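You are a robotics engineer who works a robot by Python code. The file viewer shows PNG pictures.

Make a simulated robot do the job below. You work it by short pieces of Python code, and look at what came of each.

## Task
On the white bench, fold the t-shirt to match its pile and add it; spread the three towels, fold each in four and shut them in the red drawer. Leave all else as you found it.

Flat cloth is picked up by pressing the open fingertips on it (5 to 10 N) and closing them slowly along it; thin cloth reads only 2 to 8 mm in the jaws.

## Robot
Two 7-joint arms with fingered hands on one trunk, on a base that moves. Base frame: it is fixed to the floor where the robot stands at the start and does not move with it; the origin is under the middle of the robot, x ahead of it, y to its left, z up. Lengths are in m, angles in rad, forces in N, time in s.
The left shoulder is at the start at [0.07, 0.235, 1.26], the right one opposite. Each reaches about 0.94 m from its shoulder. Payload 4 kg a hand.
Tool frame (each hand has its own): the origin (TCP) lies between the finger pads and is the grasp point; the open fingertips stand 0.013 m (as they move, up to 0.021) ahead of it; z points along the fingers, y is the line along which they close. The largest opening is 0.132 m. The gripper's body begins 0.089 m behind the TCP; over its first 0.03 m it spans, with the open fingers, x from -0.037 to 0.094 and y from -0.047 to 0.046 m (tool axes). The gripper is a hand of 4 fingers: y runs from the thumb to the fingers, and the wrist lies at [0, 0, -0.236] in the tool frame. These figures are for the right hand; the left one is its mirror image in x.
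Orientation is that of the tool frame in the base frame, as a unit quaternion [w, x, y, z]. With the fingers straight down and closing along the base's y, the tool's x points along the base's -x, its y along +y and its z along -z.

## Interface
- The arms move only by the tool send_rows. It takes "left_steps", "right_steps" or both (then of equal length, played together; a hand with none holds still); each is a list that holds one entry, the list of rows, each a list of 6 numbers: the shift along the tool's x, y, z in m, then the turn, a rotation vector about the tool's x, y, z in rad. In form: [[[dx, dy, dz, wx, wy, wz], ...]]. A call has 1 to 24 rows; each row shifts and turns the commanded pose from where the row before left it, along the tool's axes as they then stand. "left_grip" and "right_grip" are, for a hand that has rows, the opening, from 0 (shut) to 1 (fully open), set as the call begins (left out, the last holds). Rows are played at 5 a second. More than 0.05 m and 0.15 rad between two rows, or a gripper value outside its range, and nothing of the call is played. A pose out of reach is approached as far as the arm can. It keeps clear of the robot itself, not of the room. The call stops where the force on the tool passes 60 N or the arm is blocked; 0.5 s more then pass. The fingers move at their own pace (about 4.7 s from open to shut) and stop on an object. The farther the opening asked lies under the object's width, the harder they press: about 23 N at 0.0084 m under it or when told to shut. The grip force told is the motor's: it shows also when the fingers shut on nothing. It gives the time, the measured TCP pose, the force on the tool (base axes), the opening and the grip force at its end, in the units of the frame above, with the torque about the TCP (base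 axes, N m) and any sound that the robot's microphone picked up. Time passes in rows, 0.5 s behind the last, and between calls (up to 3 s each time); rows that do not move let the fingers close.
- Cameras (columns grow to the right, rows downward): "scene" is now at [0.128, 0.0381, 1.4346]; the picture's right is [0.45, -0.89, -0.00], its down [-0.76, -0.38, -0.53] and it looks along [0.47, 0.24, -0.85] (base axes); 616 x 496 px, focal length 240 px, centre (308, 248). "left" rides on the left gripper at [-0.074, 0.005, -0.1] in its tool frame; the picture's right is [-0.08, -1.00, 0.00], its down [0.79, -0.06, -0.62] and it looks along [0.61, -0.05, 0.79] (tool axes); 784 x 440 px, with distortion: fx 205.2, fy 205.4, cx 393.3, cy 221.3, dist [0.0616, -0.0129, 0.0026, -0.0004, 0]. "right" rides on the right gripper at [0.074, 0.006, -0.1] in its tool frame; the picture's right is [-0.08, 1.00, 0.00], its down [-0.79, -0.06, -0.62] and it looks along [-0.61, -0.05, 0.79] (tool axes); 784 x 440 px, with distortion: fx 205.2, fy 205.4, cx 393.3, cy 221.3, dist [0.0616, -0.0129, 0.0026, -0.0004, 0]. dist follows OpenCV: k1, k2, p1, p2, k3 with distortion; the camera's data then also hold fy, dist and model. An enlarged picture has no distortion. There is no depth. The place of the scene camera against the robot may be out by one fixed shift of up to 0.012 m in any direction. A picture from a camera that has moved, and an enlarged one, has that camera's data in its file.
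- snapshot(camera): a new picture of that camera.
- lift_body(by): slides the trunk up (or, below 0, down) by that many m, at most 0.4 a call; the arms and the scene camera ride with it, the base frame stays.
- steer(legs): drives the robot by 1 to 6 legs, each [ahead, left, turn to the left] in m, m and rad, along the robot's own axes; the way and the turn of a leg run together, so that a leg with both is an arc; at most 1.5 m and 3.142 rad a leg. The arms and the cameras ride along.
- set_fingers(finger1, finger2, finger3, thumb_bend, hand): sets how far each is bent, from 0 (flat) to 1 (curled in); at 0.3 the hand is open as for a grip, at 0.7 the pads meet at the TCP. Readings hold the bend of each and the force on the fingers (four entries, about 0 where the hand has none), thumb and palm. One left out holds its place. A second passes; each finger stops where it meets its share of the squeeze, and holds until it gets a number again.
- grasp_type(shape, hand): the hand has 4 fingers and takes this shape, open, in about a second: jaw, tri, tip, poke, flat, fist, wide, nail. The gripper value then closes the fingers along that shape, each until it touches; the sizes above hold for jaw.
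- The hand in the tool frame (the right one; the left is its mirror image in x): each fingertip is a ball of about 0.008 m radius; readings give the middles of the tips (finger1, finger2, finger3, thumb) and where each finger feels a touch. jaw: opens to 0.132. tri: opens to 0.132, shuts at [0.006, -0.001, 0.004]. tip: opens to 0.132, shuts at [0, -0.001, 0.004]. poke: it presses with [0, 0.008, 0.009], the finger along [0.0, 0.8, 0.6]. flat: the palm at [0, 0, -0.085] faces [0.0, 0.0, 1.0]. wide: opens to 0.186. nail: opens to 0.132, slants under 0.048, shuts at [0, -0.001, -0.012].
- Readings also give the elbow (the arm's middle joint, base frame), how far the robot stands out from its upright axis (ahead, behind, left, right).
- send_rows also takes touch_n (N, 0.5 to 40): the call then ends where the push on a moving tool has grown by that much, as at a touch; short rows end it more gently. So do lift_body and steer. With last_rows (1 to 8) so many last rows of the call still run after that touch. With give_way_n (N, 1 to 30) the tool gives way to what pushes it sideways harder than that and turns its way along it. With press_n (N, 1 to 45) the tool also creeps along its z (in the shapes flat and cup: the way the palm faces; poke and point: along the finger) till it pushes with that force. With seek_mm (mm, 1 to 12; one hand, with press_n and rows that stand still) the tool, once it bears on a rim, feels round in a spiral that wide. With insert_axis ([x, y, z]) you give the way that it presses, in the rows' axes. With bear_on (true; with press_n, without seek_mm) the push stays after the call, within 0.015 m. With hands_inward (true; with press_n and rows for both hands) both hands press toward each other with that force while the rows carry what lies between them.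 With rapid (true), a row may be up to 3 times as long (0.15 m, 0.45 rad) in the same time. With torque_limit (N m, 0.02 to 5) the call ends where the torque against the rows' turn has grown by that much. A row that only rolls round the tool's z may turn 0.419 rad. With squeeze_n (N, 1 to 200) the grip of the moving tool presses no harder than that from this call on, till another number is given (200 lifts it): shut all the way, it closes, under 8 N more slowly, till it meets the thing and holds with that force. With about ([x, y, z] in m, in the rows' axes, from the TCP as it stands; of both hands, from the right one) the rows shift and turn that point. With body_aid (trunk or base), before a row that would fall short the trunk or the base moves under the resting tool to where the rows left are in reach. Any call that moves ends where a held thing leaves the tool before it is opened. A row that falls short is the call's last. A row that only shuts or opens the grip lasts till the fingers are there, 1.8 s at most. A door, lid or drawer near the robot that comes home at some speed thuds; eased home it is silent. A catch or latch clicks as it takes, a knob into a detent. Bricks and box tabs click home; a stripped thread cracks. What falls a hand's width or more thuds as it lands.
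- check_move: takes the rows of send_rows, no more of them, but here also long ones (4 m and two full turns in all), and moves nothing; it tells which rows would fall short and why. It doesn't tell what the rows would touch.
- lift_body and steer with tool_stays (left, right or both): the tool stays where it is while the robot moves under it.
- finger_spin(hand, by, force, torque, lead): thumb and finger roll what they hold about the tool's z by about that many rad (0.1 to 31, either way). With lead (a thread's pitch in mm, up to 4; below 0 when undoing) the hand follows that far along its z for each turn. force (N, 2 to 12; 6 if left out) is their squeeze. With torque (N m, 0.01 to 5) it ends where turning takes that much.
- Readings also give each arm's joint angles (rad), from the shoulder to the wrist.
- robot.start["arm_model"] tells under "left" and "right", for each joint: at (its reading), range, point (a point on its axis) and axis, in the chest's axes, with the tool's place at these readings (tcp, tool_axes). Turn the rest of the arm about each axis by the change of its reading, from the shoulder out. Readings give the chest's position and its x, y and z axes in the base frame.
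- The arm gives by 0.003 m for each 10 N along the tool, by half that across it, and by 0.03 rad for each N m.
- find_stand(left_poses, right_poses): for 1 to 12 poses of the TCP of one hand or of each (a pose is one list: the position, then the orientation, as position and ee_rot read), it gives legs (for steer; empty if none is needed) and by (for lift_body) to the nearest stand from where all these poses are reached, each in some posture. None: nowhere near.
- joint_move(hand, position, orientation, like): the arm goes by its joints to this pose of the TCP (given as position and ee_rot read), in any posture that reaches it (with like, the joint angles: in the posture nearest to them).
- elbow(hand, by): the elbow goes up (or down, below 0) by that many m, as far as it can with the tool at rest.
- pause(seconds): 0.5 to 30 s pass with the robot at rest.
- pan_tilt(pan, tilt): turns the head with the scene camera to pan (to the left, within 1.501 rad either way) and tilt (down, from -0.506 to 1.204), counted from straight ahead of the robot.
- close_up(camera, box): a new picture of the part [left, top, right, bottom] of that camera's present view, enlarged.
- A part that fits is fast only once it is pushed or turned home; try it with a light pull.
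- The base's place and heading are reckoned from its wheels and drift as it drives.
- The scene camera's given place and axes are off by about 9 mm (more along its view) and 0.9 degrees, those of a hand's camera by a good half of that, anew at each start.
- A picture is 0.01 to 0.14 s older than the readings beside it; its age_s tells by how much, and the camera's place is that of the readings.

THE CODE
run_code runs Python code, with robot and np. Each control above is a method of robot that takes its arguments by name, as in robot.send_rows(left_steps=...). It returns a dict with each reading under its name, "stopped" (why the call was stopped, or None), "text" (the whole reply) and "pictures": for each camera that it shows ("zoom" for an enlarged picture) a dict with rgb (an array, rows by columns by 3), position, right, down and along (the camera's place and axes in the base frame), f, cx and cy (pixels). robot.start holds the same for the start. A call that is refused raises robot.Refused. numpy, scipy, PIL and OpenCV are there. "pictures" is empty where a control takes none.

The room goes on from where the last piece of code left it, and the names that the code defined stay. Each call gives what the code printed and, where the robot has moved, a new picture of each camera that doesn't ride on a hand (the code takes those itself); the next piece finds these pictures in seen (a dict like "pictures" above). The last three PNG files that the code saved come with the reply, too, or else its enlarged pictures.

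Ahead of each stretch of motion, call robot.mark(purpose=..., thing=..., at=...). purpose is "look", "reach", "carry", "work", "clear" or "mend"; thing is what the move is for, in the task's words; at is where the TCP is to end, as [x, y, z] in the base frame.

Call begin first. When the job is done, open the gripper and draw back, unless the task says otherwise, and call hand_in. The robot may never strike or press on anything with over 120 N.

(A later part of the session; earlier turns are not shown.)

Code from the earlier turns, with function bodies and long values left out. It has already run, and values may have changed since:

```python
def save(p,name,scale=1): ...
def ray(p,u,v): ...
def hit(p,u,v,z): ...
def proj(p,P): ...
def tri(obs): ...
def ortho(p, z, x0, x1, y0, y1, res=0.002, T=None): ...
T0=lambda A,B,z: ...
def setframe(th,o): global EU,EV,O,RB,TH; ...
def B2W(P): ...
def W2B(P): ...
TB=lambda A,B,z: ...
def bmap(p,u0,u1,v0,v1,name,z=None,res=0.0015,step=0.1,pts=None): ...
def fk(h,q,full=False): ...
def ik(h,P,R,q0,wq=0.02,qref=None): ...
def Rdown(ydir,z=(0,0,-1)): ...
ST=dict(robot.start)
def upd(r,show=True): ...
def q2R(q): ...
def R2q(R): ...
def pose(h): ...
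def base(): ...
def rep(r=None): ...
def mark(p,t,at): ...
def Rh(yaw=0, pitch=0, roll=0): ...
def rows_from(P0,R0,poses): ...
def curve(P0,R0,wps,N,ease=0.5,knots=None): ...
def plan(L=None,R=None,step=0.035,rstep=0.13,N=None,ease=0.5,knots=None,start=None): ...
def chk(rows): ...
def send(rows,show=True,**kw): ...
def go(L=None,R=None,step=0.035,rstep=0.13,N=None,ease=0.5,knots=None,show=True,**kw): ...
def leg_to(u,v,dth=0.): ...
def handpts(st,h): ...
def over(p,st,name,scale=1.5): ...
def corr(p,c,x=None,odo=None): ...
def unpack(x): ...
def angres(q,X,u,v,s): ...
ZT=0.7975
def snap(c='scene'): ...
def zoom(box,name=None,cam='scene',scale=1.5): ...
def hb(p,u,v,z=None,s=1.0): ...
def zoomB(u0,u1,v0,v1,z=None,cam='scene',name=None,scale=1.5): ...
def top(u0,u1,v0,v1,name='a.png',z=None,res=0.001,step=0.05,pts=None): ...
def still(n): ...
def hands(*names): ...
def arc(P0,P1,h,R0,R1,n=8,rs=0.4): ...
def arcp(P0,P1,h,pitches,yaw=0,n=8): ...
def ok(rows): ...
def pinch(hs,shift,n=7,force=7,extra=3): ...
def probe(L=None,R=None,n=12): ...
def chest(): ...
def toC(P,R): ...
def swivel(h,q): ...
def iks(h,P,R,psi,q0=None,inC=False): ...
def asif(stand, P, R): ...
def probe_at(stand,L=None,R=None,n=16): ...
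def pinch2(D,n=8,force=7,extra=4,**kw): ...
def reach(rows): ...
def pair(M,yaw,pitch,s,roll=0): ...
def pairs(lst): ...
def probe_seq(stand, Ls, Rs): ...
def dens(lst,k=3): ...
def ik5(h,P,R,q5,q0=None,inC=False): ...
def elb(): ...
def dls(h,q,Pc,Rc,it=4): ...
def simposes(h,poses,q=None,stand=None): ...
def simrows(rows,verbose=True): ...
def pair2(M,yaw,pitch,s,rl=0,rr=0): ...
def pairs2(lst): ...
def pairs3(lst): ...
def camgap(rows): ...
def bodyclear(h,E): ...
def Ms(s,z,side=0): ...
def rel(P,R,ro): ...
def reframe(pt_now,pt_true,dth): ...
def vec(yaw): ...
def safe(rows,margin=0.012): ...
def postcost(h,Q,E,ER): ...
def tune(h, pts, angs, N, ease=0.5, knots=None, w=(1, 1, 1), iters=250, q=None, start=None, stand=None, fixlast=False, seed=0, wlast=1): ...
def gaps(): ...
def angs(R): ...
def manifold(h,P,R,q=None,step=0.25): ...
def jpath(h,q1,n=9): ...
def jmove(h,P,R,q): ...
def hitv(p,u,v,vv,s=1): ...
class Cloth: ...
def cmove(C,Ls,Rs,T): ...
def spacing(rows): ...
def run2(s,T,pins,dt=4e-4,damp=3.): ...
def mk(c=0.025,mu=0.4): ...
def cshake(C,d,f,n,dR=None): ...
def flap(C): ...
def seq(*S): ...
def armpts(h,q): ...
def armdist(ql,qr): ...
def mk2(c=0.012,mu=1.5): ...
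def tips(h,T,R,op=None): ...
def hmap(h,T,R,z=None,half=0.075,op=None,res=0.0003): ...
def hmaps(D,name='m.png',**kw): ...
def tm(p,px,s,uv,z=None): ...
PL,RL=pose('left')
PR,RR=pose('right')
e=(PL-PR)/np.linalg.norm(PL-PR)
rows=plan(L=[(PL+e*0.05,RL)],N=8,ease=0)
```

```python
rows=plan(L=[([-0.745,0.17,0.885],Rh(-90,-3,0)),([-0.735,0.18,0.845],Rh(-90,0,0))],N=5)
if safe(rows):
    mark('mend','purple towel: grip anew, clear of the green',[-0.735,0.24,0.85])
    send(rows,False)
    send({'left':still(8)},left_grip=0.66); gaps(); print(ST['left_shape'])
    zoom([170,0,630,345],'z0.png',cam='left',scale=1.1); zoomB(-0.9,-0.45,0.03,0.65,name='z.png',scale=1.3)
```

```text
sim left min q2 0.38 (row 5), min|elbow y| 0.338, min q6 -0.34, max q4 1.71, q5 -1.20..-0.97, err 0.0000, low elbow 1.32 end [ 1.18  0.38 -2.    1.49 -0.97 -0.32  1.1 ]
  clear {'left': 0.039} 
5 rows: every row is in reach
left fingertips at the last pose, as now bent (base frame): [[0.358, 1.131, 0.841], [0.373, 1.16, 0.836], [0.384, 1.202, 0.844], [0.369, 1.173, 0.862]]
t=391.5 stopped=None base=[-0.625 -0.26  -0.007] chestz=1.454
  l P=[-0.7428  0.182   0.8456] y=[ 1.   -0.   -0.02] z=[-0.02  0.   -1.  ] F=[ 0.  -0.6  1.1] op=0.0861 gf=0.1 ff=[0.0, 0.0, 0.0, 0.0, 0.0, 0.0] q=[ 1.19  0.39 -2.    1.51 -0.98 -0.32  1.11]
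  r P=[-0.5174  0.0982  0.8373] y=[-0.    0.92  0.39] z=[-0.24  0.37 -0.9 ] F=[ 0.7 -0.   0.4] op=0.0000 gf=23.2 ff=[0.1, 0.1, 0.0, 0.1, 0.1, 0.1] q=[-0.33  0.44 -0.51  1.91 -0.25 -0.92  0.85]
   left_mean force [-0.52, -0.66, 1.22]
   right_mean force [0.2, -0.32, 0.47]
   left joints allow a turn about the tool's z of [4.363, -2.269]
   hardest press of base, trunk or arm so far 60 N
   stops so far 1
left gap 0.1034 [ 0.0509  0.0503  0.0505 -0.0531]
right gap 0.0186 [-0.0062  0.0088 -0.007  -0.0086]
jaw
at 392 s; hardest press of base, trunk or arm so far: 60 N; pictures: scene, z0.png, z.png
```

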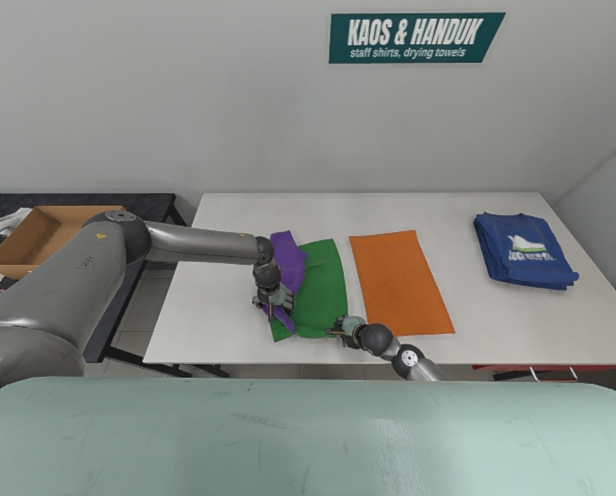

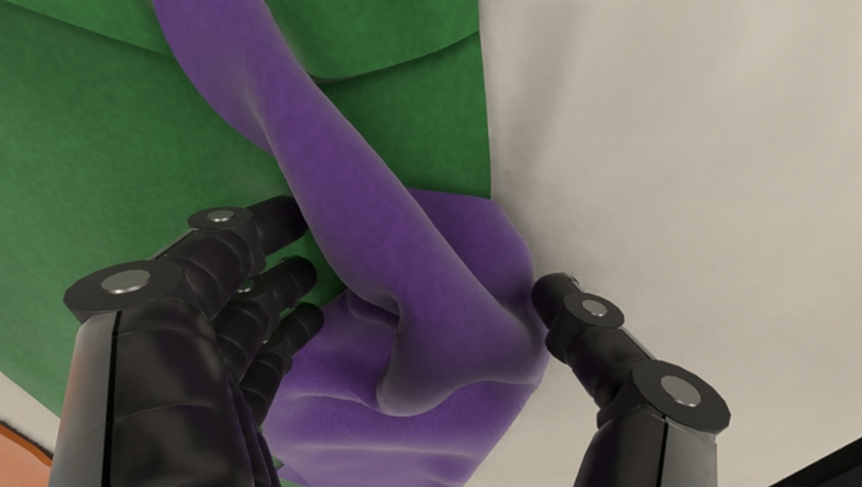

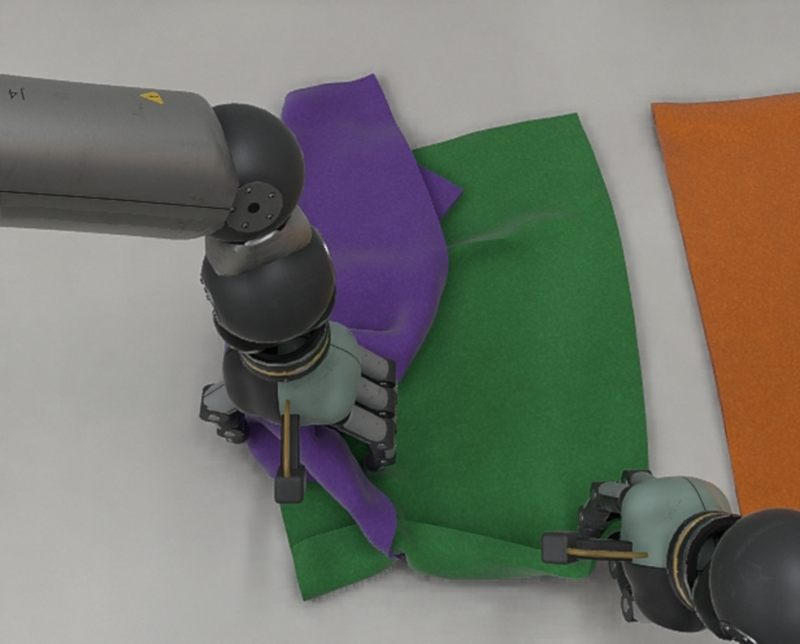

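```python
rows=plan(L=[([-0.748,0.19,0.846],Rh(-80,0,0))],N=3); rows['left']+=still(15)
if safe(rows):
    send(rows,left_grip=0); gaps()
    zoom([170,0,630,345],'z0.png',cam='left',scale=1.0)
```

```text
sim left min q2 0.40 (row 1), min|elbow y| 0.342, min q6 -0.31, max q4 1.49, q5 -0.98..-0.98, err 0.0000, low elbow 1.32 end [ 1.17  0.42 -1.96  1.48 -0.98 -0.31  1.23]
  clear {'left': 0.039} 
18 rows: every row is in reach
left fingertips at the last pose, as now bent (base frame): [[0.372, 1.141, 0.841], [0.393, 1.152, 0.841], [0.413, 1.163, 0.841], [0.345, 1.244, 0.842]]
t=395.6 stopped=None base=[-0.625 -0.26  -0.007] chestz=1.454
  l P=[-0.7477  0.1902  0.8464] y=[0.98 0.17 0.  ] z=[ 0.  0. -1.] F=[ 0.7 -0.4  1.2] op=0.0000 gf=23.3 ff=[0.1, 0.0, 0.0, 0.0, 0.0, 0.0] q=[ 1.17  0.42 -1.96  1.5  -0.98 -0.33  1.23]
  r P=[-0.5175  0.0982  0.8373] y=[-0.    0.92  0.39] z=[-0.24  0.37 -0.9 ] F=[0.4 0.1 0.3] op=0.0000 gf=23.1 ff=[0.0, 0.0, 0.0, 0.0, 0.1, 0.0] q=[-0.33  0.44 -0.51  1.91 -0.25 -0.92  0.85]
   left_mean force [-0.31, -0.38, 1.25]
   right_mean force [0.23, -0.63, 0.49]
   left joints allow a turn about the tool's z of [4.538, -2.094]
   hardest press of base, trunk or arm so far 60 N
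   stops so far 1
left gap 0.0228 [ 0.0029  0.0055 -0.0034 -0.0171]
right gap 0.0186 [-0.0062  0.0088 -0.007  -0.0086]
at 396 s; hardest press of base, trunk or arm so far: 60 N; pictures: scene, z0.png
```

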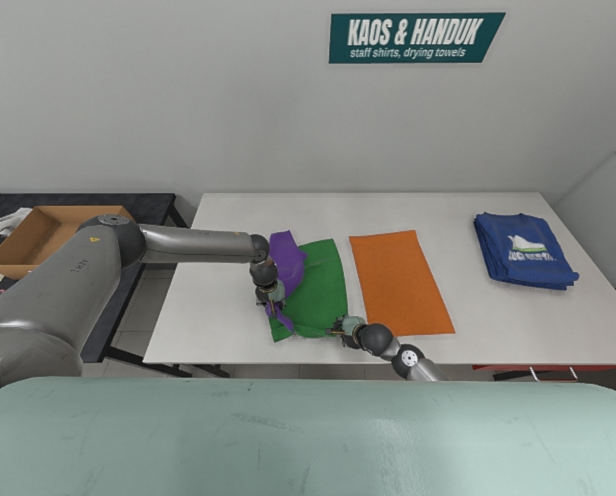

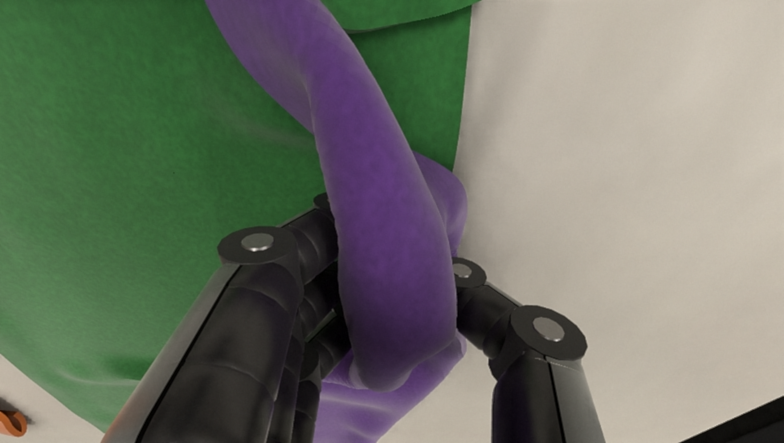

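```python
rows=plan(L=[([-0.755,0.185,0.885],Rh(-68,0,0)),([-0.772,0.165,0.92],Rh(-50,0,0))],N=6)
rr={'left':rows['left'],'right':still(len(rows['left']))}; print(camgap(rr))
if safe(rows):
    mark('mend','purple towel: pull it free of the green',[-0.85,0.18,0.95])
    send(rows,False); PL,RL=pose('left'); PR,RR=pose('right'); e=(PL-PR)/np.linalg.norm(PL-PR); print(np.array(ST['left_force'])@RB)
    rows=plan(L=[(PL+e*0.08,RL)],N=10,ease=0)
    if safe(rows):
        r=send(rows,touch_n=12); gaps()
    zoom([170,0,630,345],'z0.png',cam='left',scale=0.9); zoomB(-0.92,-0.45,0.03,0.4,name='z.png',scale=1.2)
```

```text
0.1712928185701666
  sim left min q2 0.44 (row 1), min|elbow y| 0.357, min q6 -0.38, max q4 1.77, q5 -1.18..-1.01, err 0.0000, low elbow 1.32 end [ 1.21  0.59 -1.82  1.77 -1.18 -0.38  1.85]
  clear {'left': 0.039} 
6 rows: every row is in reach
left fingertips at the last pose, as now bent (base frame): [[0.328, 1.192, 0.914], [0.343, 1.21, 0.914], [0.346, 1.235, 0.917], [0.324, 1.222, 0.916]]
[ 1.6512 -0.4164  0.2   ]
  sim left min q2 0.61 (row 1), min|elbow y| 0.408, min q6 -0.37, max q4 1.81, q5 -1.17..-1.16, err 0.0000, low elbow 1.34 end [ 1.27  0.77 -1.82  1.81 -1.16 -0.31  1.7 ]
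  clear {'left': 0.039} 
10 rows: every row is in reach
left fingertips at the last pose, as now bent (base frame): [[0.323, 1.268, 0.938], [0.339, 1.286, 0.938], [0.341, 1.311, 0.942], [0.321, 1.297, 0.94]]
t=403.7 stopped=stopped in row 9 (left hand): the force on the tool changed by as much as was asked; the commanded pose now lies on the row's line, as far along as the tool got base=[-0.625 -0.26  -0.007] chestz=1.454
  l P=[-0.8167  0.1759  0.9352] y=[0.76 0.65 0.01] z=[ 0.01 -0.01 -1.  ] F=[ 7.1 -1.9 -1.6] op=0.0000 gf=22.9 ff=[0.1, 0.0, 0.0, 0.1, 0.1, 0.0] q=[ 1.24  0.72 -1.8   1.82 -1.18 -0.34  1.77]
  r P=[-0.5262  0.0998  0.8417] y=[0.01 0.92 0.39] z=[-0.26  0.38 -0.89] F=[-5.9  1.6  3. ] op=0.0000 gf=22.5 ff=[0.1, 0.1, 0.0, 0.0, 0.0, 0.0] q=[-0.33  0.43 -0.51  1.92 -0.26 -0.92  0.86]
   left joints allow a turn about the tool's z of [5.061, -1.222]
   hardest press of base, trunk or arm so far 60 N
   stops so far 1
   stopped in row 9 (left hand) the force on the tool changed by as much as was asked; the commanded pose now lies on the row's line, as far along as the tool got
left gap 0.0221 [ 0.0074  0.0084 -0.0068 -0.0133]
right gap 0.0186 [-0.0041  0.0088 -0.007  -0.0086]
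at 404 s; hardest press of base, trunk or arm so far: 60 N; pictures: scene, z0.png, z.png
```

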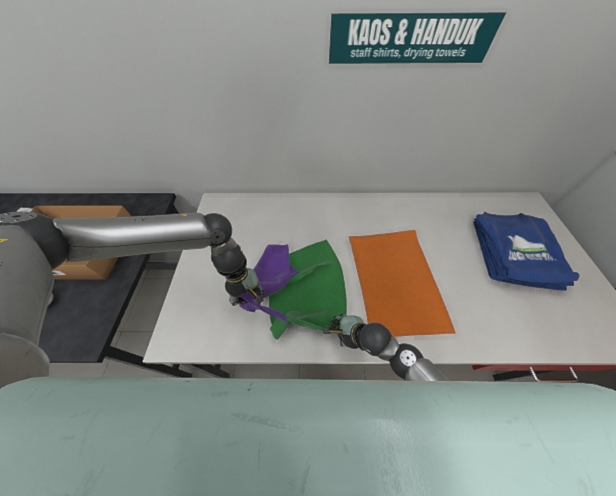

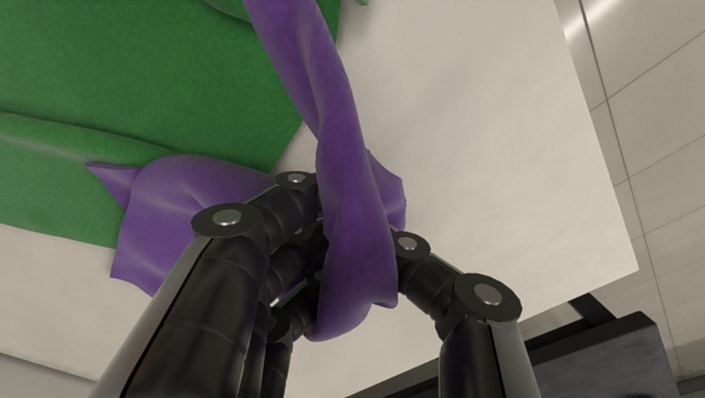

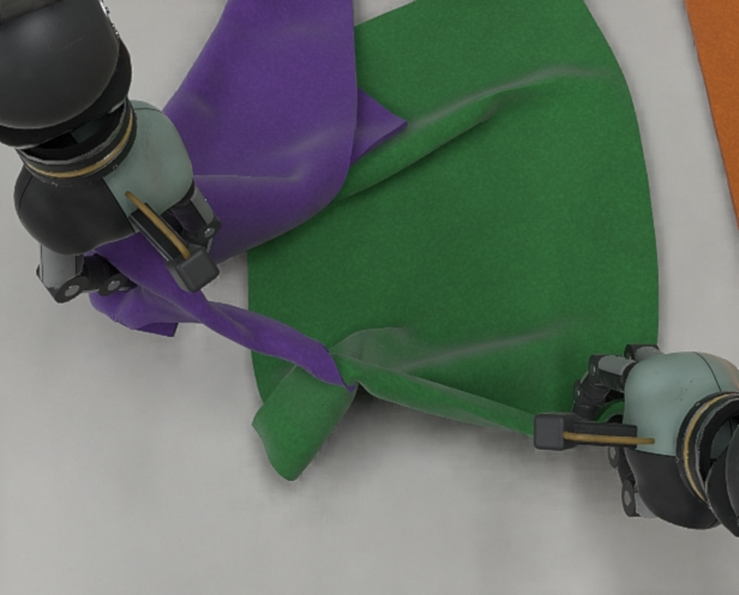

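```python
zoom([268,300,308,335],'z1.png',scale=1.2)
PL,RL=pose('left'); PR,RR=pose('right'); e=(PL-PR)/np.linalg.norm(PL-PR)
rows=plan(L=[(PL+e*0.07,RL)],N=9,ease=0)
if safe(rows):
    r=send(rows,touch_n=19); gaps()
zoomB(-0.95,-0.45,0.03,0.4,name='z.png',scale=1.2)
```

```text
sim left min q2 0.73 (row 1), min|elbow y| 0.444, min q6 -0.32, max q4 1.81, q5 -1.17..-1.17, err 0.0000, low elbow 1.36 end [ 1.29  0.86 -1.79  1.8  -1.17 -0.26  1.62]
  clear {'left': 0.039} 
9 rows: every row is in reach
left fingertips at the last pose, as now bent (base frame): [[0.326, 1.304, 0.949], [0.339, 1.323, 0.95], [0.339, 1.351, 0.956], [0.322, 1.335, 0.954]]
t=407.2 stopped=stopped in row 8 (left hand): the force on the tool changed by as much as was asked; the commanded pose now lies on the row's line, as far along as the tool got base=[-0.625 -0.26  -0.007] chestz=1.454
  l P=[-0.8514  0.1855  0.9469] y=[0.76 0.65 0.01] z=[ 0.02 -0.01 -1.  ] F=[12.8 -2.9 -3.2] op=0.0000 gf=22.4 ff=[0.0, 0.0, 0.0, 0.0, 0.1, 0.1] q=[ 1.25  0.81 -1.78  1.82 -1.18 -0.3   1.69]
  r P=[-0.54    0.1031  0.8477] y=[0.02 0.92 0.4 ] z=[-0.29  0.39 -0.88] F=[-11.4   2.7   4.9] op=0.0000 gf=22.8 ff=[0.0, 0.1, 0.0, 0.1, 0.0, 0.0] q=[-0.33  0.41 -0.51  1.92 -0.26 -0.9   0.86]
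   left joints allow a turn about the tool's z of [4.887, -1.396]
   hardest press of base, trunk or arm so far 60 N
   stops so far 1
   stopped in row 8 (left hand) the force on the tool changed by as much as was asked; the commanded pose now lies on the row's line, as far along as the tool got
left gap 0.0204 [ 0.0112  0.0094 -0.0068 -0.0101]
right gap 0.0197 [ 0.0036  0.0094 -0.007  -0.0086]
at 407 s; hardest press of base, trunk or arm so far: 60 N; pictures: scene, z1.png, z.png
```

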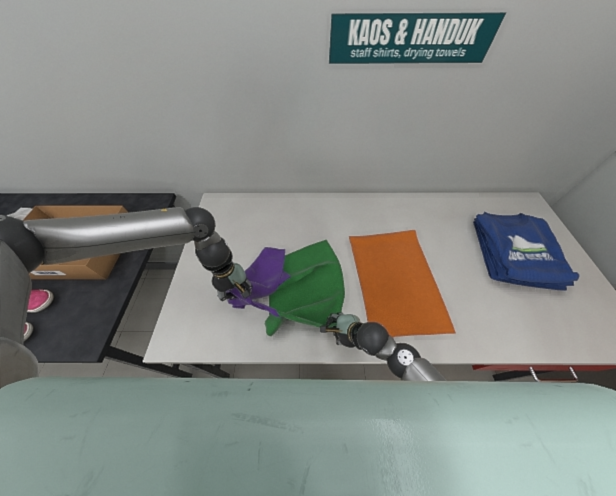

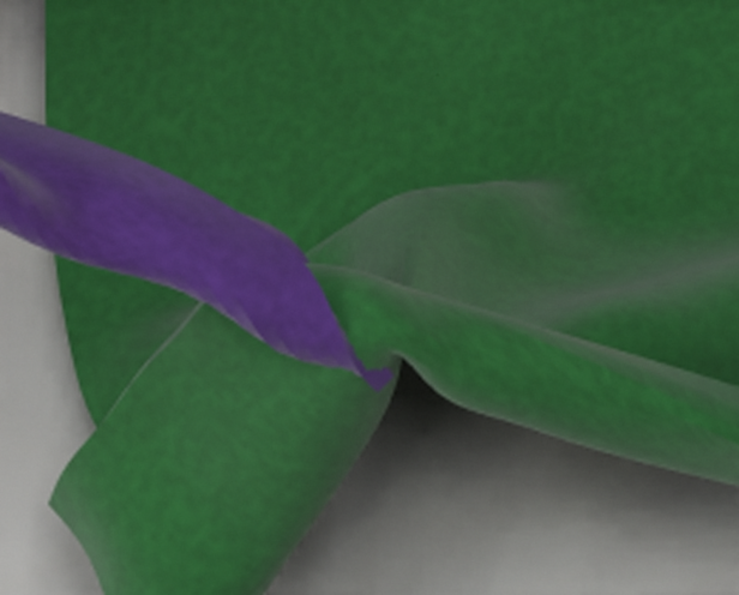

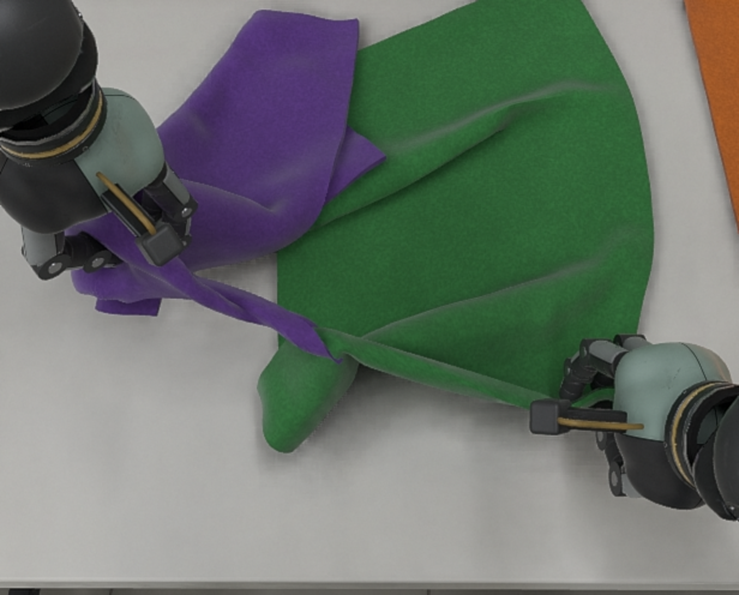

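```python
S=PR+(PL-PR)*0.56
for c in('left','right'): print(c,proj(snap(c),B2W(S)).round(0))
zoom([262,300,302,335],'z1.png',scale=1.2); hands('h.png')
```

```text
left [-10000. -10000.]
right [-10000. -10000.]
at 408 s; hardest press of base, trunk or arm so far: 60 N; pictures: z1.png, h.png
```

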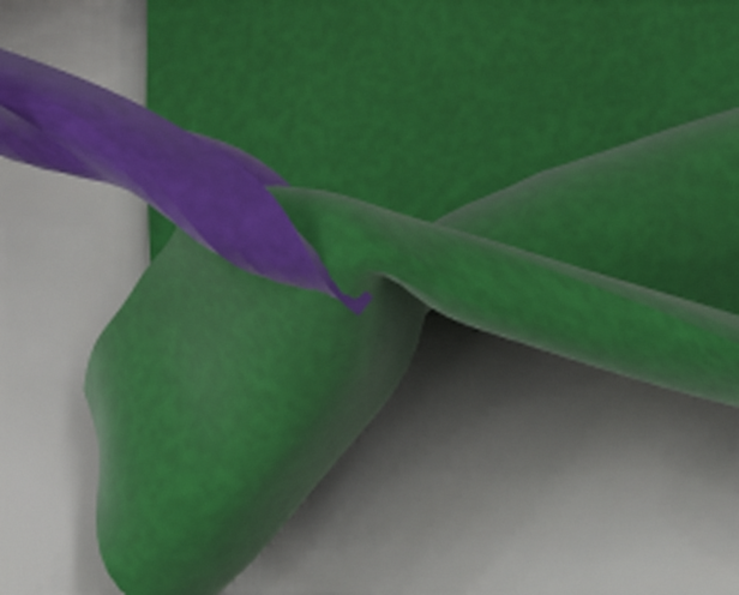

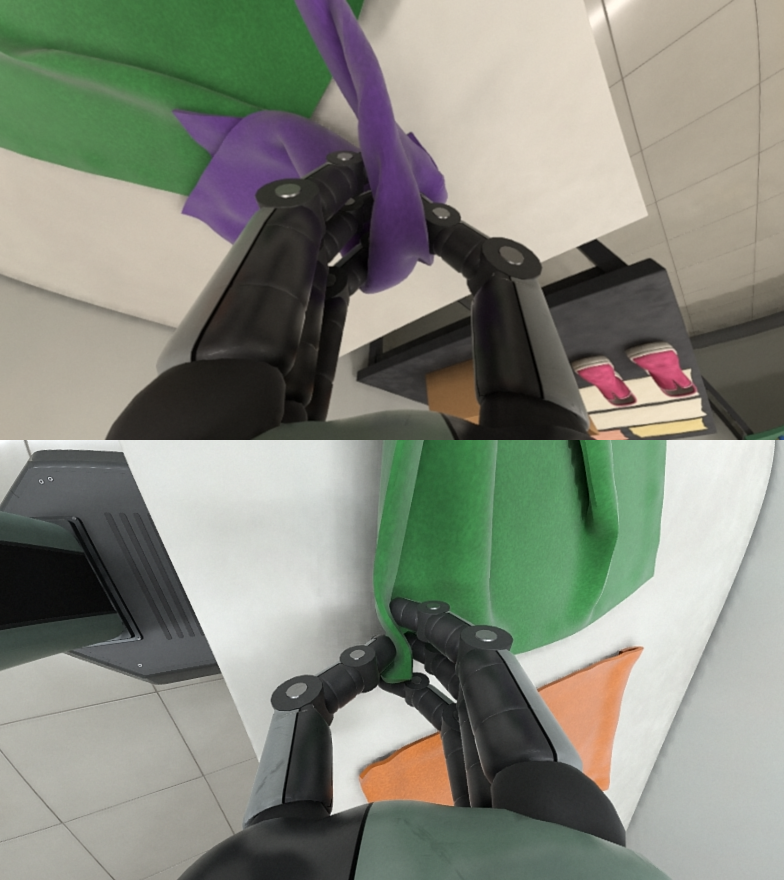

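```python
PL,RL=pose('left'); PR,RR=pose('right'); e=(PL-PR)/np.linalg.norm(PL-PR)
rows=plan(L=[(PL+e*0.12,RL)],N=12,ease=0)
if safe(rows):
    r=send(rows,touch_n=30); gaps()
zoomB(-1.0,-0.45,0.03,0.45,name='z.png',scale=1.2)
```

```text
sim left min q2 0.82 (row 1), min|elbow y| 0.468, min q6 -0.28, max q4 1.80, q5 -1.19..-1.18, err 0.0000, low elbow 1.37 end [ 1.34  1.01 -1.77  1.73 -1.19 -0.16  1.41]
  clear {'left': 0.039} 
12 rows: every row is in reach
left fingertips at the last pose, as now bent (base frame): [[0.326, 1.388, 0.976], [0.338, 1.408, 0.978], [0.336, 1.437, 0.984], [0.321, 1.419, 0.983]]
t=411.8 stopped=stopped in row 7 (left hand): the force on the tool changed by as much as was asked; the commanded pose now lies on the row's line, as far along as the tool got base=[-0.625 -0.26  -0.007] chestz=1.454
  l P=[-0.8894  0.1965  0.9603] y=[0.77 0.64 0.01] z=[ 0.02 -0.01 -1.  ] F=[16.5 -4.2 -4.9] op=0.0000 gf=23.0 ff=[0.0, 0.0, 0.0, 0.1, 0.0, 0.0] q=[ 1.27  0.9  -1.75  1.81 -1.19 -0.26  1.58]
  r P=[-0.5613  0.1076  0.8579] y=[0.03 0.91 0.42] z=[-0.33  0.4  -0.85] F=[-14.6   3.2   5.9] op=0.0000 gf=23.3 ff=[0.0, 0.1, 0.0, 0.1, 0.1, 0.0] q=[-0.32  0.39 -0.52  1.93 -0.26 -0.88  0.86]
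   left joints allow a turn about the tool's z of [4.712, -1.396]
   hardest press of base, trunk or arm so far 60 N
   stops so far 1
   stopped in row 7 (left hand) the force on the tool changed by as much as was asked; the commanded pose now lies on the row's line, as far along as the tool got
left gap 0.0202 [ 0.0153  0.0126 -0.0061 -0.0059]
right gap 0.0207 [ 0.0048  0.0105 -0.007  -0.0086]
at 412 s; hardest press of base, trunk or arm so far: 60 N; pictures: scene, z.png
```

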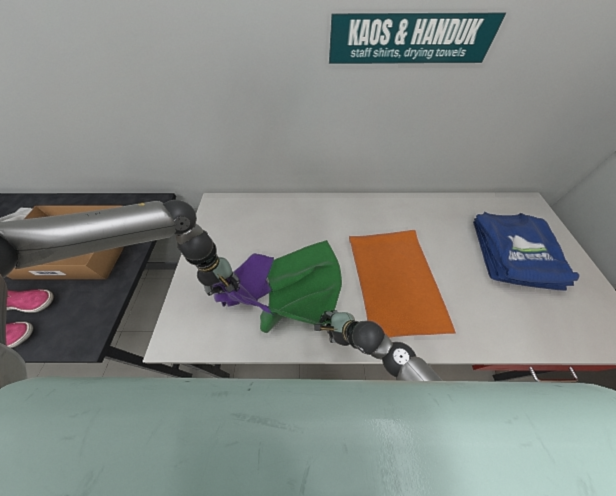

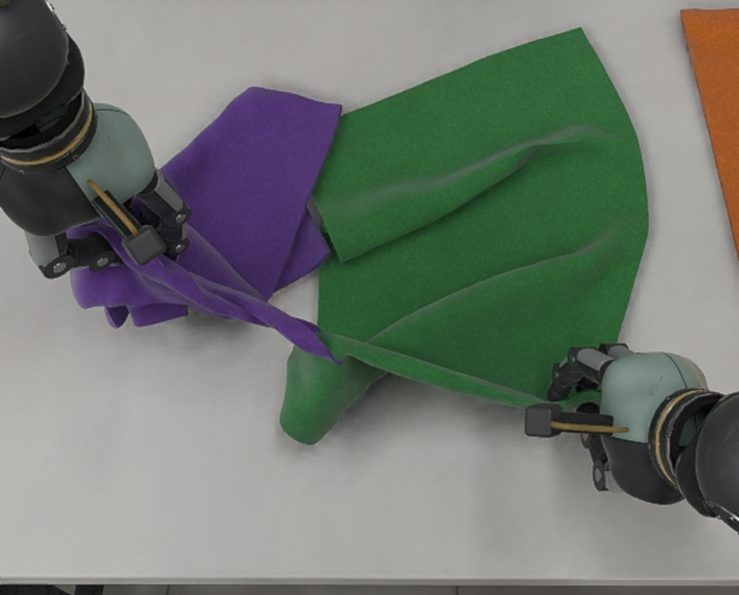

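```python
def tension():
    PL,_=pose('left'); PR,_=pose('right'); return round(float(np.linalg.norm(np.array(ST['left_force'])-[0,0,1.2])),1),round(float(np.linalg.norm(PL-PR)),4)
print(ST['time_s'],tension())
PL,RL=pose('left'); PR,RR=pose('right'); e=(PL-PR)/np.linalg.norm(PL-PR)
def pull(d,n):
    P,R=pose('left'); dt=R.T@(e*d/n); return send({'left':[[float(dt[0]),float(dt[1]),float(dt[2]),0,0,0]]*n},False)
r=pull(0.05,6); print(r['stopped'],tension())
for i in range(4):
    f=tension()[0]
    if r['stopped'] or f<8 or f>50: break
    r=pull(min(0.025,(54-f)/480),3); print(r['stopped'],tension())
rep(); gaps()
zoomB(-1.05,-0.45,0.03,0.45,name='z.png',scale=1.2)
```

```text
411.8 (18.1, 0.355)
None (44.6, 0.378)
None (44.5, 0.398)
None (53.1, 0.4085)
t=416.6 stopped=None base=[-0.625 -0.26  -0.007] chestz=1.454
  l P=[-0.9566  0.2147  0.9829] y=[0.77 0.64 0.02] z=[ 0.03 -0.01 -1.  ] F=[ 49.2 -11.8 -14.7] op=0.0000 gf=22.6 ff=[0.0, 0.0, 0.1, 0.0, 0.0, 0.1] q=[ 1.31  1.02 -1.72  1.75 -1.21 -0.17  1.4 ]
  r P=[-0.5788  0.1108  0.8675] y=[0.03 0.9  0.44] z=[-0.36  0.41 -0.84] F=[-47.3  11.6  15.9] op=0.0000 gf=22.8 ff=[0.0, 0.2, 0.1, 0.0, 0.1, 0.0] q=[-0.31  0.37 -0.54  1.94 -0.27 -0.87  0.86]
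left gap 0.0210 [ 0.026   0.0149 -0.0026 -0.0034]
right gap 0.0203 [ 0.0142  0.0114 -0.007  -0.0077]
at 417 s; hardest press of base, trunk or arm so far: 60 N; pictures: scene, z.png
```

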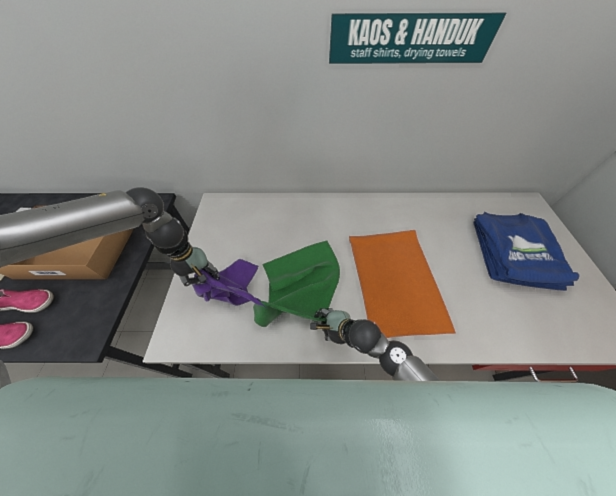

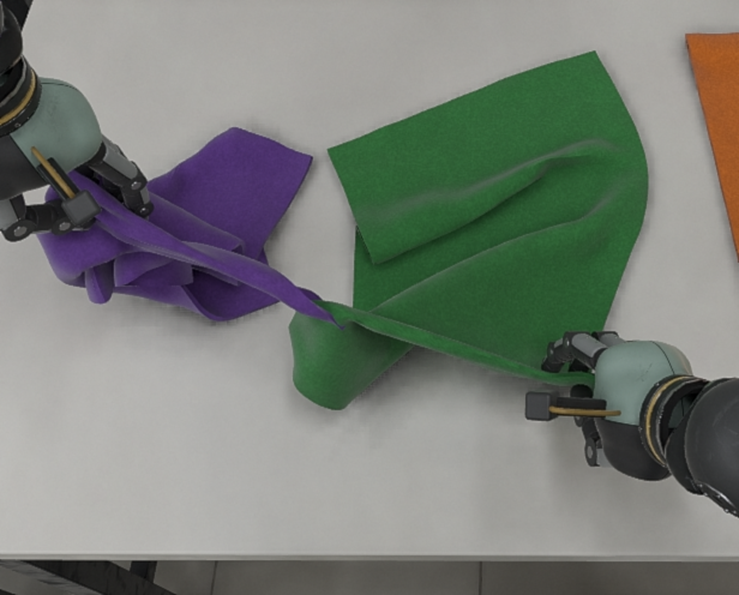

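```python
zoom([247,288,285,320],'z1.png',scale=1.3); hands('h.png')
```

```text
at 417 s; hardest press of base, trunk or arm so far: 60 N; pictures: z1.png, h.png
```

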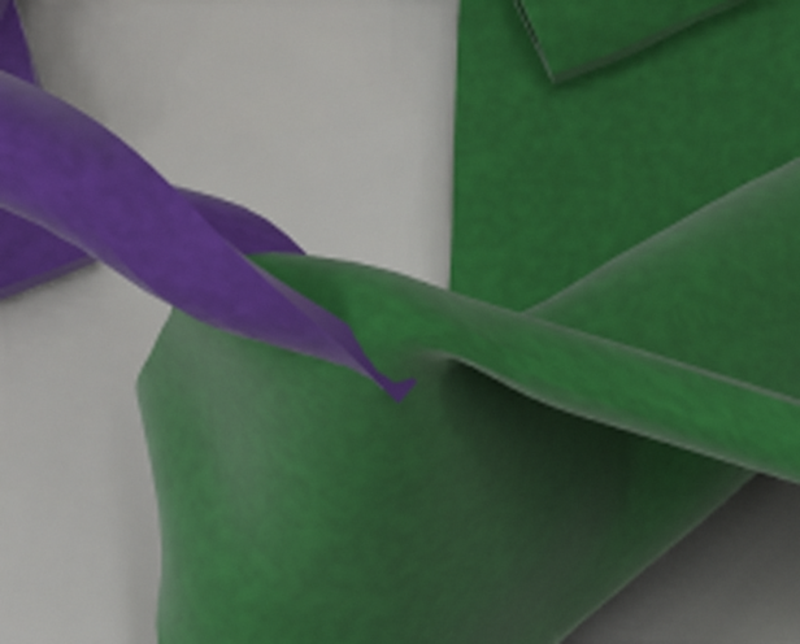

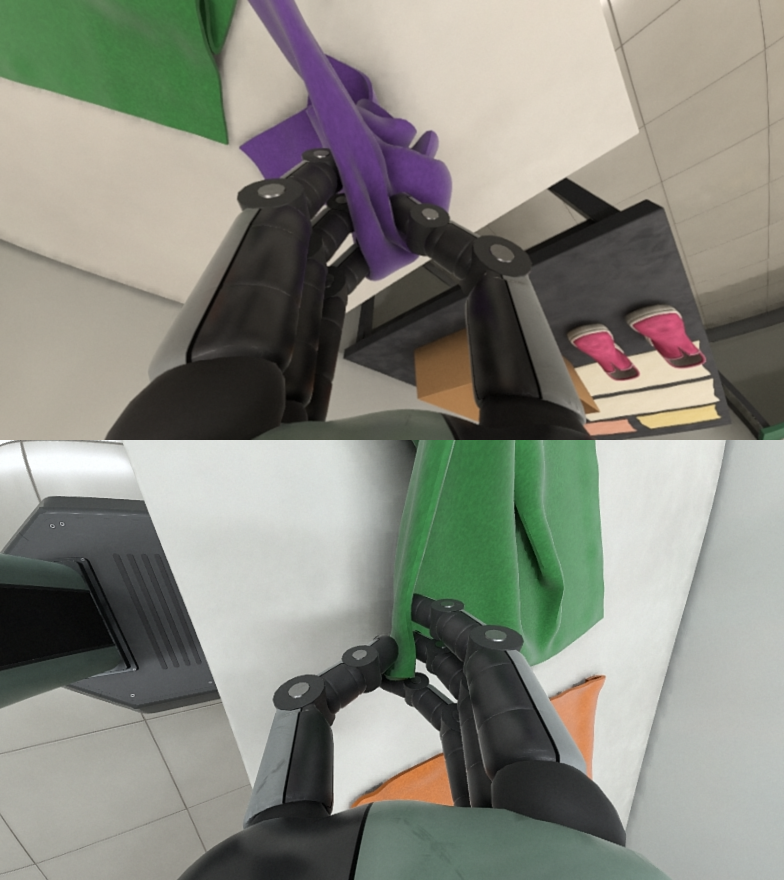

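```python
PL,RL=pose('left'); PR,RR=pose('right')
r=pull(-0.10,6); print(r['stopped'],tension())
PL,RL=pose('left'); print(PL)
zoomB(-1.1,-0.6,0.05,0.45,name='z.png',scale=1.3); zoom([170,0,630,345],'z0.png',cam='left',scale=1.0)
```

```text
None (6.3, 0.354)
[-0.884   0.1955  0.9573]
at 419 s; hardest press of base, trunk or arm so far: 60 N; pictures: scene, z.png, z0.png
```

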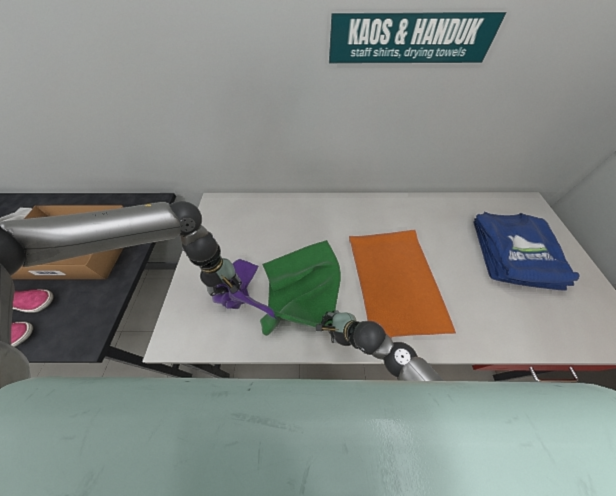

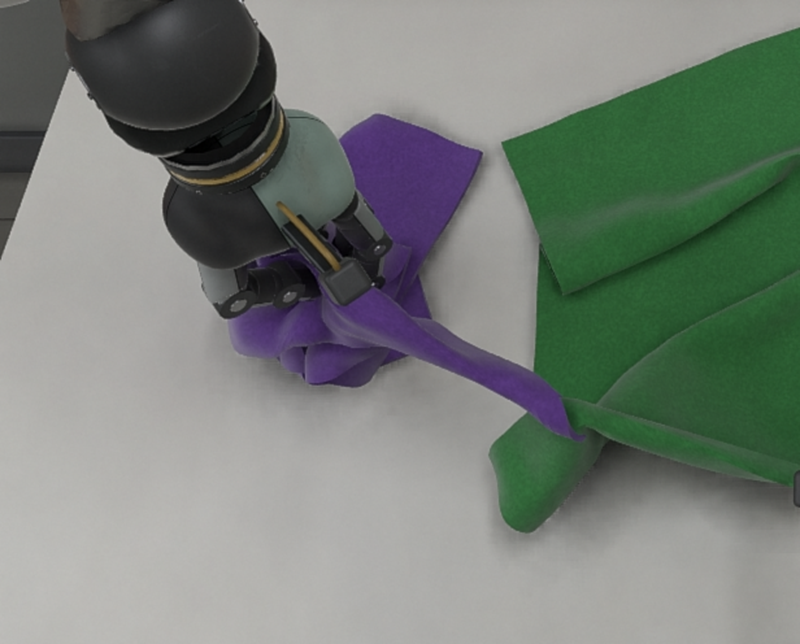

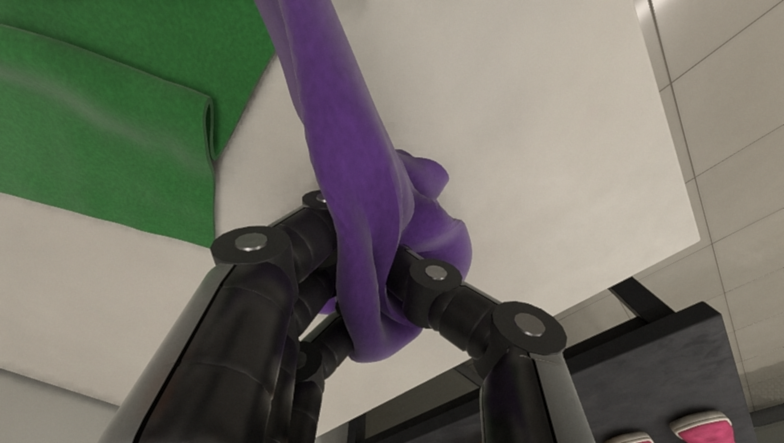

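```python
p=zoomB(-1.1,-0.6,0.05,0.45); PD=hb(p,482,153,ZT+0.005,1.3); e1=hb(p,378,115,ZT+0.005,1.3)-PD; e2=hb(p,430,240,ZT+0.005,1.3)-PD; e1/=np.linalg.norm(e1); e2/=np.linalg.norm(e2); print(PD,e1,e2,hb(p,502,143,ZT+0.005,1.3))
PL,RL=pose('left'); PR,RR=pose('right')
rows=plan(L=[([-0.865,0.15,0.93],Rh(-50,0,0))],R=[([-0.555,0.10,0.845],Rh(0,23,12))],N=4)
if safe(rows):
    mark('mend','purple towel: set it down',[-0.865,0.15,0.86])
    send(rows,False); upd(robot.lift_body(by=-0.07,tool_stays='right'))
    yD=62; dD=vec(yD); TD=PD+e2*0.022+dD*0.02
    PL,RL=pose('left')
    Lp=[PL+[0,0,0.012],PL+[0,0.02,0.085],[-0.85,0.27,0.94],[TD[0],TD[1],0.875]]; kn=[0,0.15,0.35,0.68,1]; N=17
    wl=tune('left',Lp,[(-50,0,0),(-30,5,0),(20,10,0),(yD,4,0)],N,0.3,kn,iters=250,wlast=3)
    rows=plan(L=wl,N=N,knots=kn,ease=0.3); rows['left']=still(5)+rows['left']; print(safe(rows))
```

```text
[-0.8353  0.3624  0.8025] [-0.926   0.3775  0.    ] [-0.3756 -0.9268  0.    ] [-0.8211  0.3711  0.8025]
  sim left min q2 0.86 (row 4), min|elbow y| 0.478, min q6 -0.38, max q4 1.89, q5 -1.19..-1.15, err 0.0000, low elbow 1.36 end [ 1.2   0.86 -1.79  1.89 -1.15 -0.38  1.68]
  sim right min q2 0.38 (row 2), min|elbow y| 0.350, min q6 -1.02, max q4 1.92, q5 -0.24..-0.04, err 0.0000, low elbow 1.13 end [-0.27  0.39 -0.65  1.91 -0.04 -1.02  0.75]
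  clear {'left': 0.039, 'right': 0.039} camgap 0.220
4 rows: every row is in reach
left fingertips at the last pose, as now bent (base frame): [[0.29, 1.275, 0.922], [0.307, 1.291, 0.92], [0.305, 1.32, 0.926], [0.293, 1.301, 0.93]]
right fingertips at the last pose, as now bent (base frame): [[0.337, 1.007, 0.844], [0.354, 0.989, 0.841], [0.344, 0.96, 0.837], [0.336, 0.982, 0.84]]
t=422.7 stopped=None base=[-0.625 -0.26  -0.007] chestz=1.385
  l P=[-0.8668  0.1504  0.8607] y=[ 0.77  0.64 -0.  ] z=[ 0. -0. -1.] F=[ 1.7 -0.7  1.4] op=0.0000 gf=22.9 ff=[0.0, 0.1, 0.0, 0.0, 0.0, 0.0] q=[ 1.2   0.87 -1.8   1.9  -1.15 -0.39  1.68]
  r P=[-0.553   0.0992  0.8439] y=[-0.    0.92  0.39] z=[-0.2   0.38 -0.9 ] F=[-0.8 -0.1  1.1] op=0.0000 gf=22.9 ff=[0.0, 0.0, 0.1, 0.0, 0.0, 0.0] q=[-0.31  0.39 -0.58  2.12 -0.12 -1.2   0.78]
   hardest press of base, trunk or arm so far 60 N
   stops so far 1
left cost 2.12 [[-47.0, 2.0, -3.0], [-29.0, 3.0, -3.0], [0.0, 5.0, -4.0], [41.0, -6.0, -2.0]] end q [ 1.24  0.45 -1.6   0.89 -1.27 -0.01  2.71]
  sim left min q2 0.45 (row 22), min|elbow y| 0.359, min q6 -0.38, max q4 2.01, q5 -1.28..-1.13, err 0.0000, low elbow 1.28 end [ 1.24  0.45 -1.6   0.89 -1.27 -0.01  2.71]
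  clear {'left': 0.039} 
22 rows: every row is in reach
left fingertips at the last pose, as now bent (base frame): [[0.51, 1.343, 0.868], [0.496, 1.363, 0.864], [0.468, 1.361, 0.871], [0.487, 1.35, 0.875]]
True
at 423 s; hardest press of base, trunk or arm so far: 60 N; pictures: scene, 707_zoom.png
```

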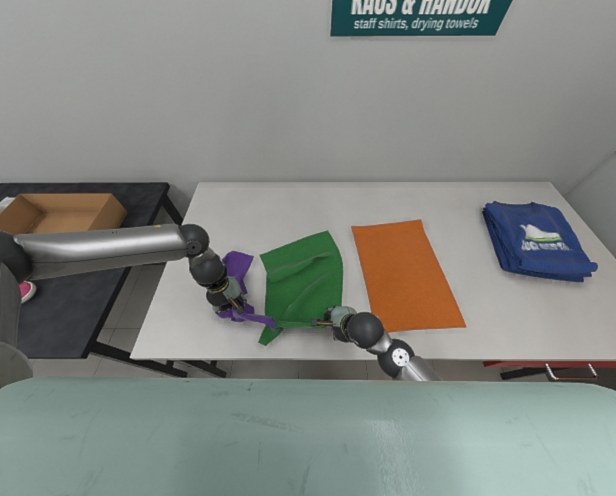

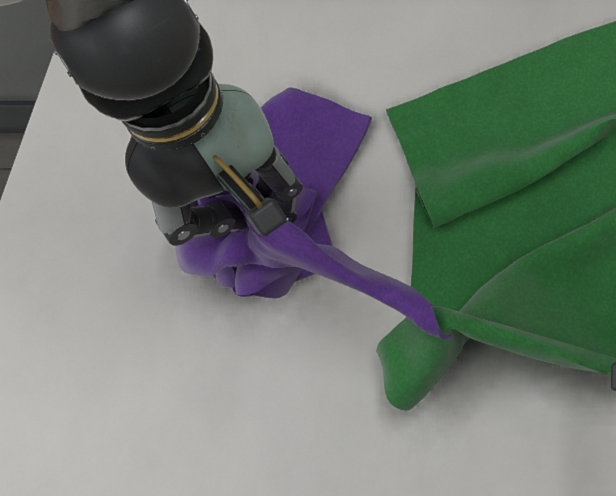

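```python
PL,RL=pose('left')
rows=plan(L=[(PL+[-0.003,0,0.025],RL),(PL+[-0.02,0.03,0.11],Rh(-35,6,0))],N=6); rows['left']=still(6)+rows['left']
if safe(rows):
    mark('clear','purple towel',PL+[-0.02,0.03,0.11])
    send(rows,left_grip=0.5)
    top(-1.05,-0.45,0.0,0.52,'a.png',res=0.0007); zoom([170,0,630,345],'z0.png',cam='left',scale=1.0)
```

```text
sim left min q2 0.86 (row 5), min|elbow y| 0.478, min q6 -0.38, max q4 2.07, q5 -1.28..-1.15, err 0.0000, low elbow 1.29 end [ 1.36  1.04 -1.67  2.07 -1.28 -0.26  1.96]
  clear {'left': 0.039} 
12 rows: every row is in reach
left fingertips at the last pose, as now bent (base frame): [[0.315, 1.303, 0.964], [0.332, 1.322, 0.962], [0.322, 1.349, 0.966], [0.315, 1.328, 0.97]]
t=427.3 stopped=None base=[-0.625 -0.26  -0.007] chestz=1.385
  l P=[-0.8859  0.1805  0.9702] y=[0.57 0.81 0.1 ] z=[ 0.06  0.08 -0.99] F=[-0.3 -0.3  1.3] op=0.0663 gf=0.0 ff=[0.1, 0.0, 0.0, 0.0, 0.0, 0.0] q=[ 1.35  1.04 -1.64  2.08 -1.3  -0.27  1.97]
  r P=[-0.5525  0.0994  0.8436] y=[-0.    0.92  0.39] z=[-0.2   0.38 -0.9 ] F=[0.9 0.  0.8] op=0.0000 gf=23.0 ff=[0.0, 0.0, 0.0, 0.1, 0.1, 0.0] q=[-0.31  0.39 -0.58  2.12 -0.13 -1.2   0.78]
   left joints allow a turn about the tool's z of [5.061, -1.047]
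   hardest press of base, trunk or arm so far 60 N
   stops so far 1
at 427 s; hardest press of base, trunk or arm so far: 60 N; pictures: scene, a.png, z0.png
```

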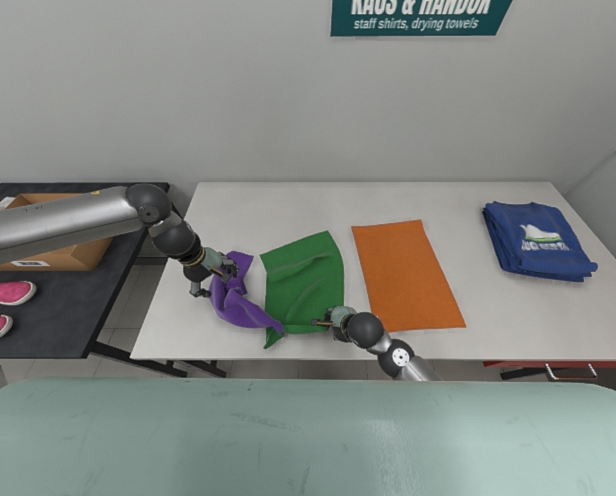

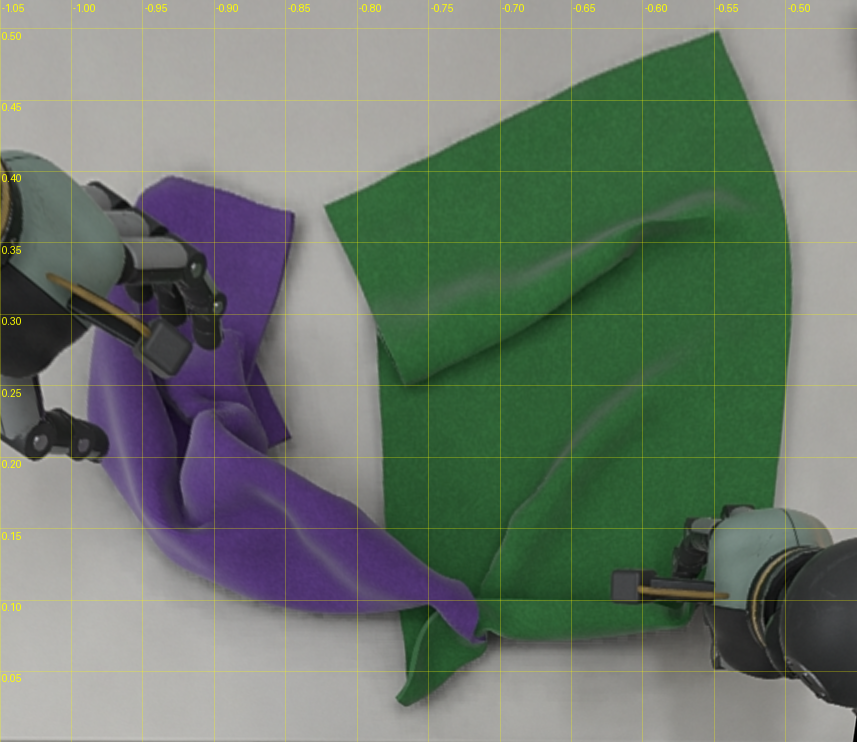

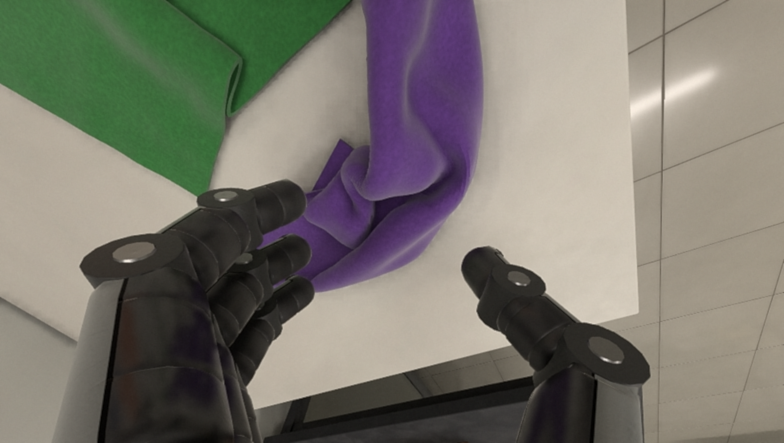

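```python
PD=np.array([-0.843,0.370,ZT]); e1=np.array([-0.96,0.28,0]); e2=np.array([-0.17,-0.985,0])
yD=72; dD=vec(yD); TD=PD+e2*0.024+dD*0.021; print(TD)
H=np.array([TD[0],TD[1],0.89])
for q5 in(0.6,0.3,0,-0.3):
    q,er,el=ik5('left',H,Rh(yD,4,0),q5,[0.4,0.1,-0.4,1.4,q5,-1.6,1.6]); q2_,er2,el2=ik5('left',[TD[0],TD[1],0.815],Rh(yD,4,0),q5,q); print(q.round(2),round(er,4),bodyclear('left',el),q2_.round(2),round(er2,4),bodyclear('left',el2))
q,er,el=ik5('left',H,Rh(yD,4,0),0.3,[0.4,0.1,-0.4,1.4,0.3,-1.6,1.6]); P_=jpath('left',q)
```

```text
[-0.8671  0.3528  0.7975]
[ 0.49  0.07 -0.24  1.27  0.6  -1.76  0.85] 0.0 0.039 [ 0.49 -0.02 -0.11  1.05  0.6  -1.51  0.78] 0.0 0.033
[ 0.46  0.06 -0.15  1.31  0.3  -1.75  1.08] 0.0 0.039 [ 0.46  0.01 -0.1   1.1   0.3  -1.54  1.06] 0.0 0.039
[ 0.45  0.04 -0.06  1.32  0.   -1.75  1.31] 0.0 0.039 [ 0.45  0.04 -0.07  1.11 -0.   -1.54  1.32] 0.0 0.039
[ 0.46  0.02  0.02  1.31 -0.3  -1.75  1.53] 0.0 0.039 [ 0.46  0.06 -0.04  1.1  -0.3  -1.54  1.58] 0.0 0.039
[[-0.885, 0.177, 0.972], [-0.799, 0.286, 1.005], [-0.735, 0.377, 1.061], [-0.71, 0.45, 1.12], [-0.73, 0.501, 1.155], [-0.781, 0.524, 1.145], [-0.837, 0.51, 1.085], [-0.872, 0.452, 0.99], [-0.867, 0.353, 0.89]] clear 0.039
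at 427 s; hardest press of base, trunk or arm so far: 60 N; pictures: none, as the robot has not moved
```

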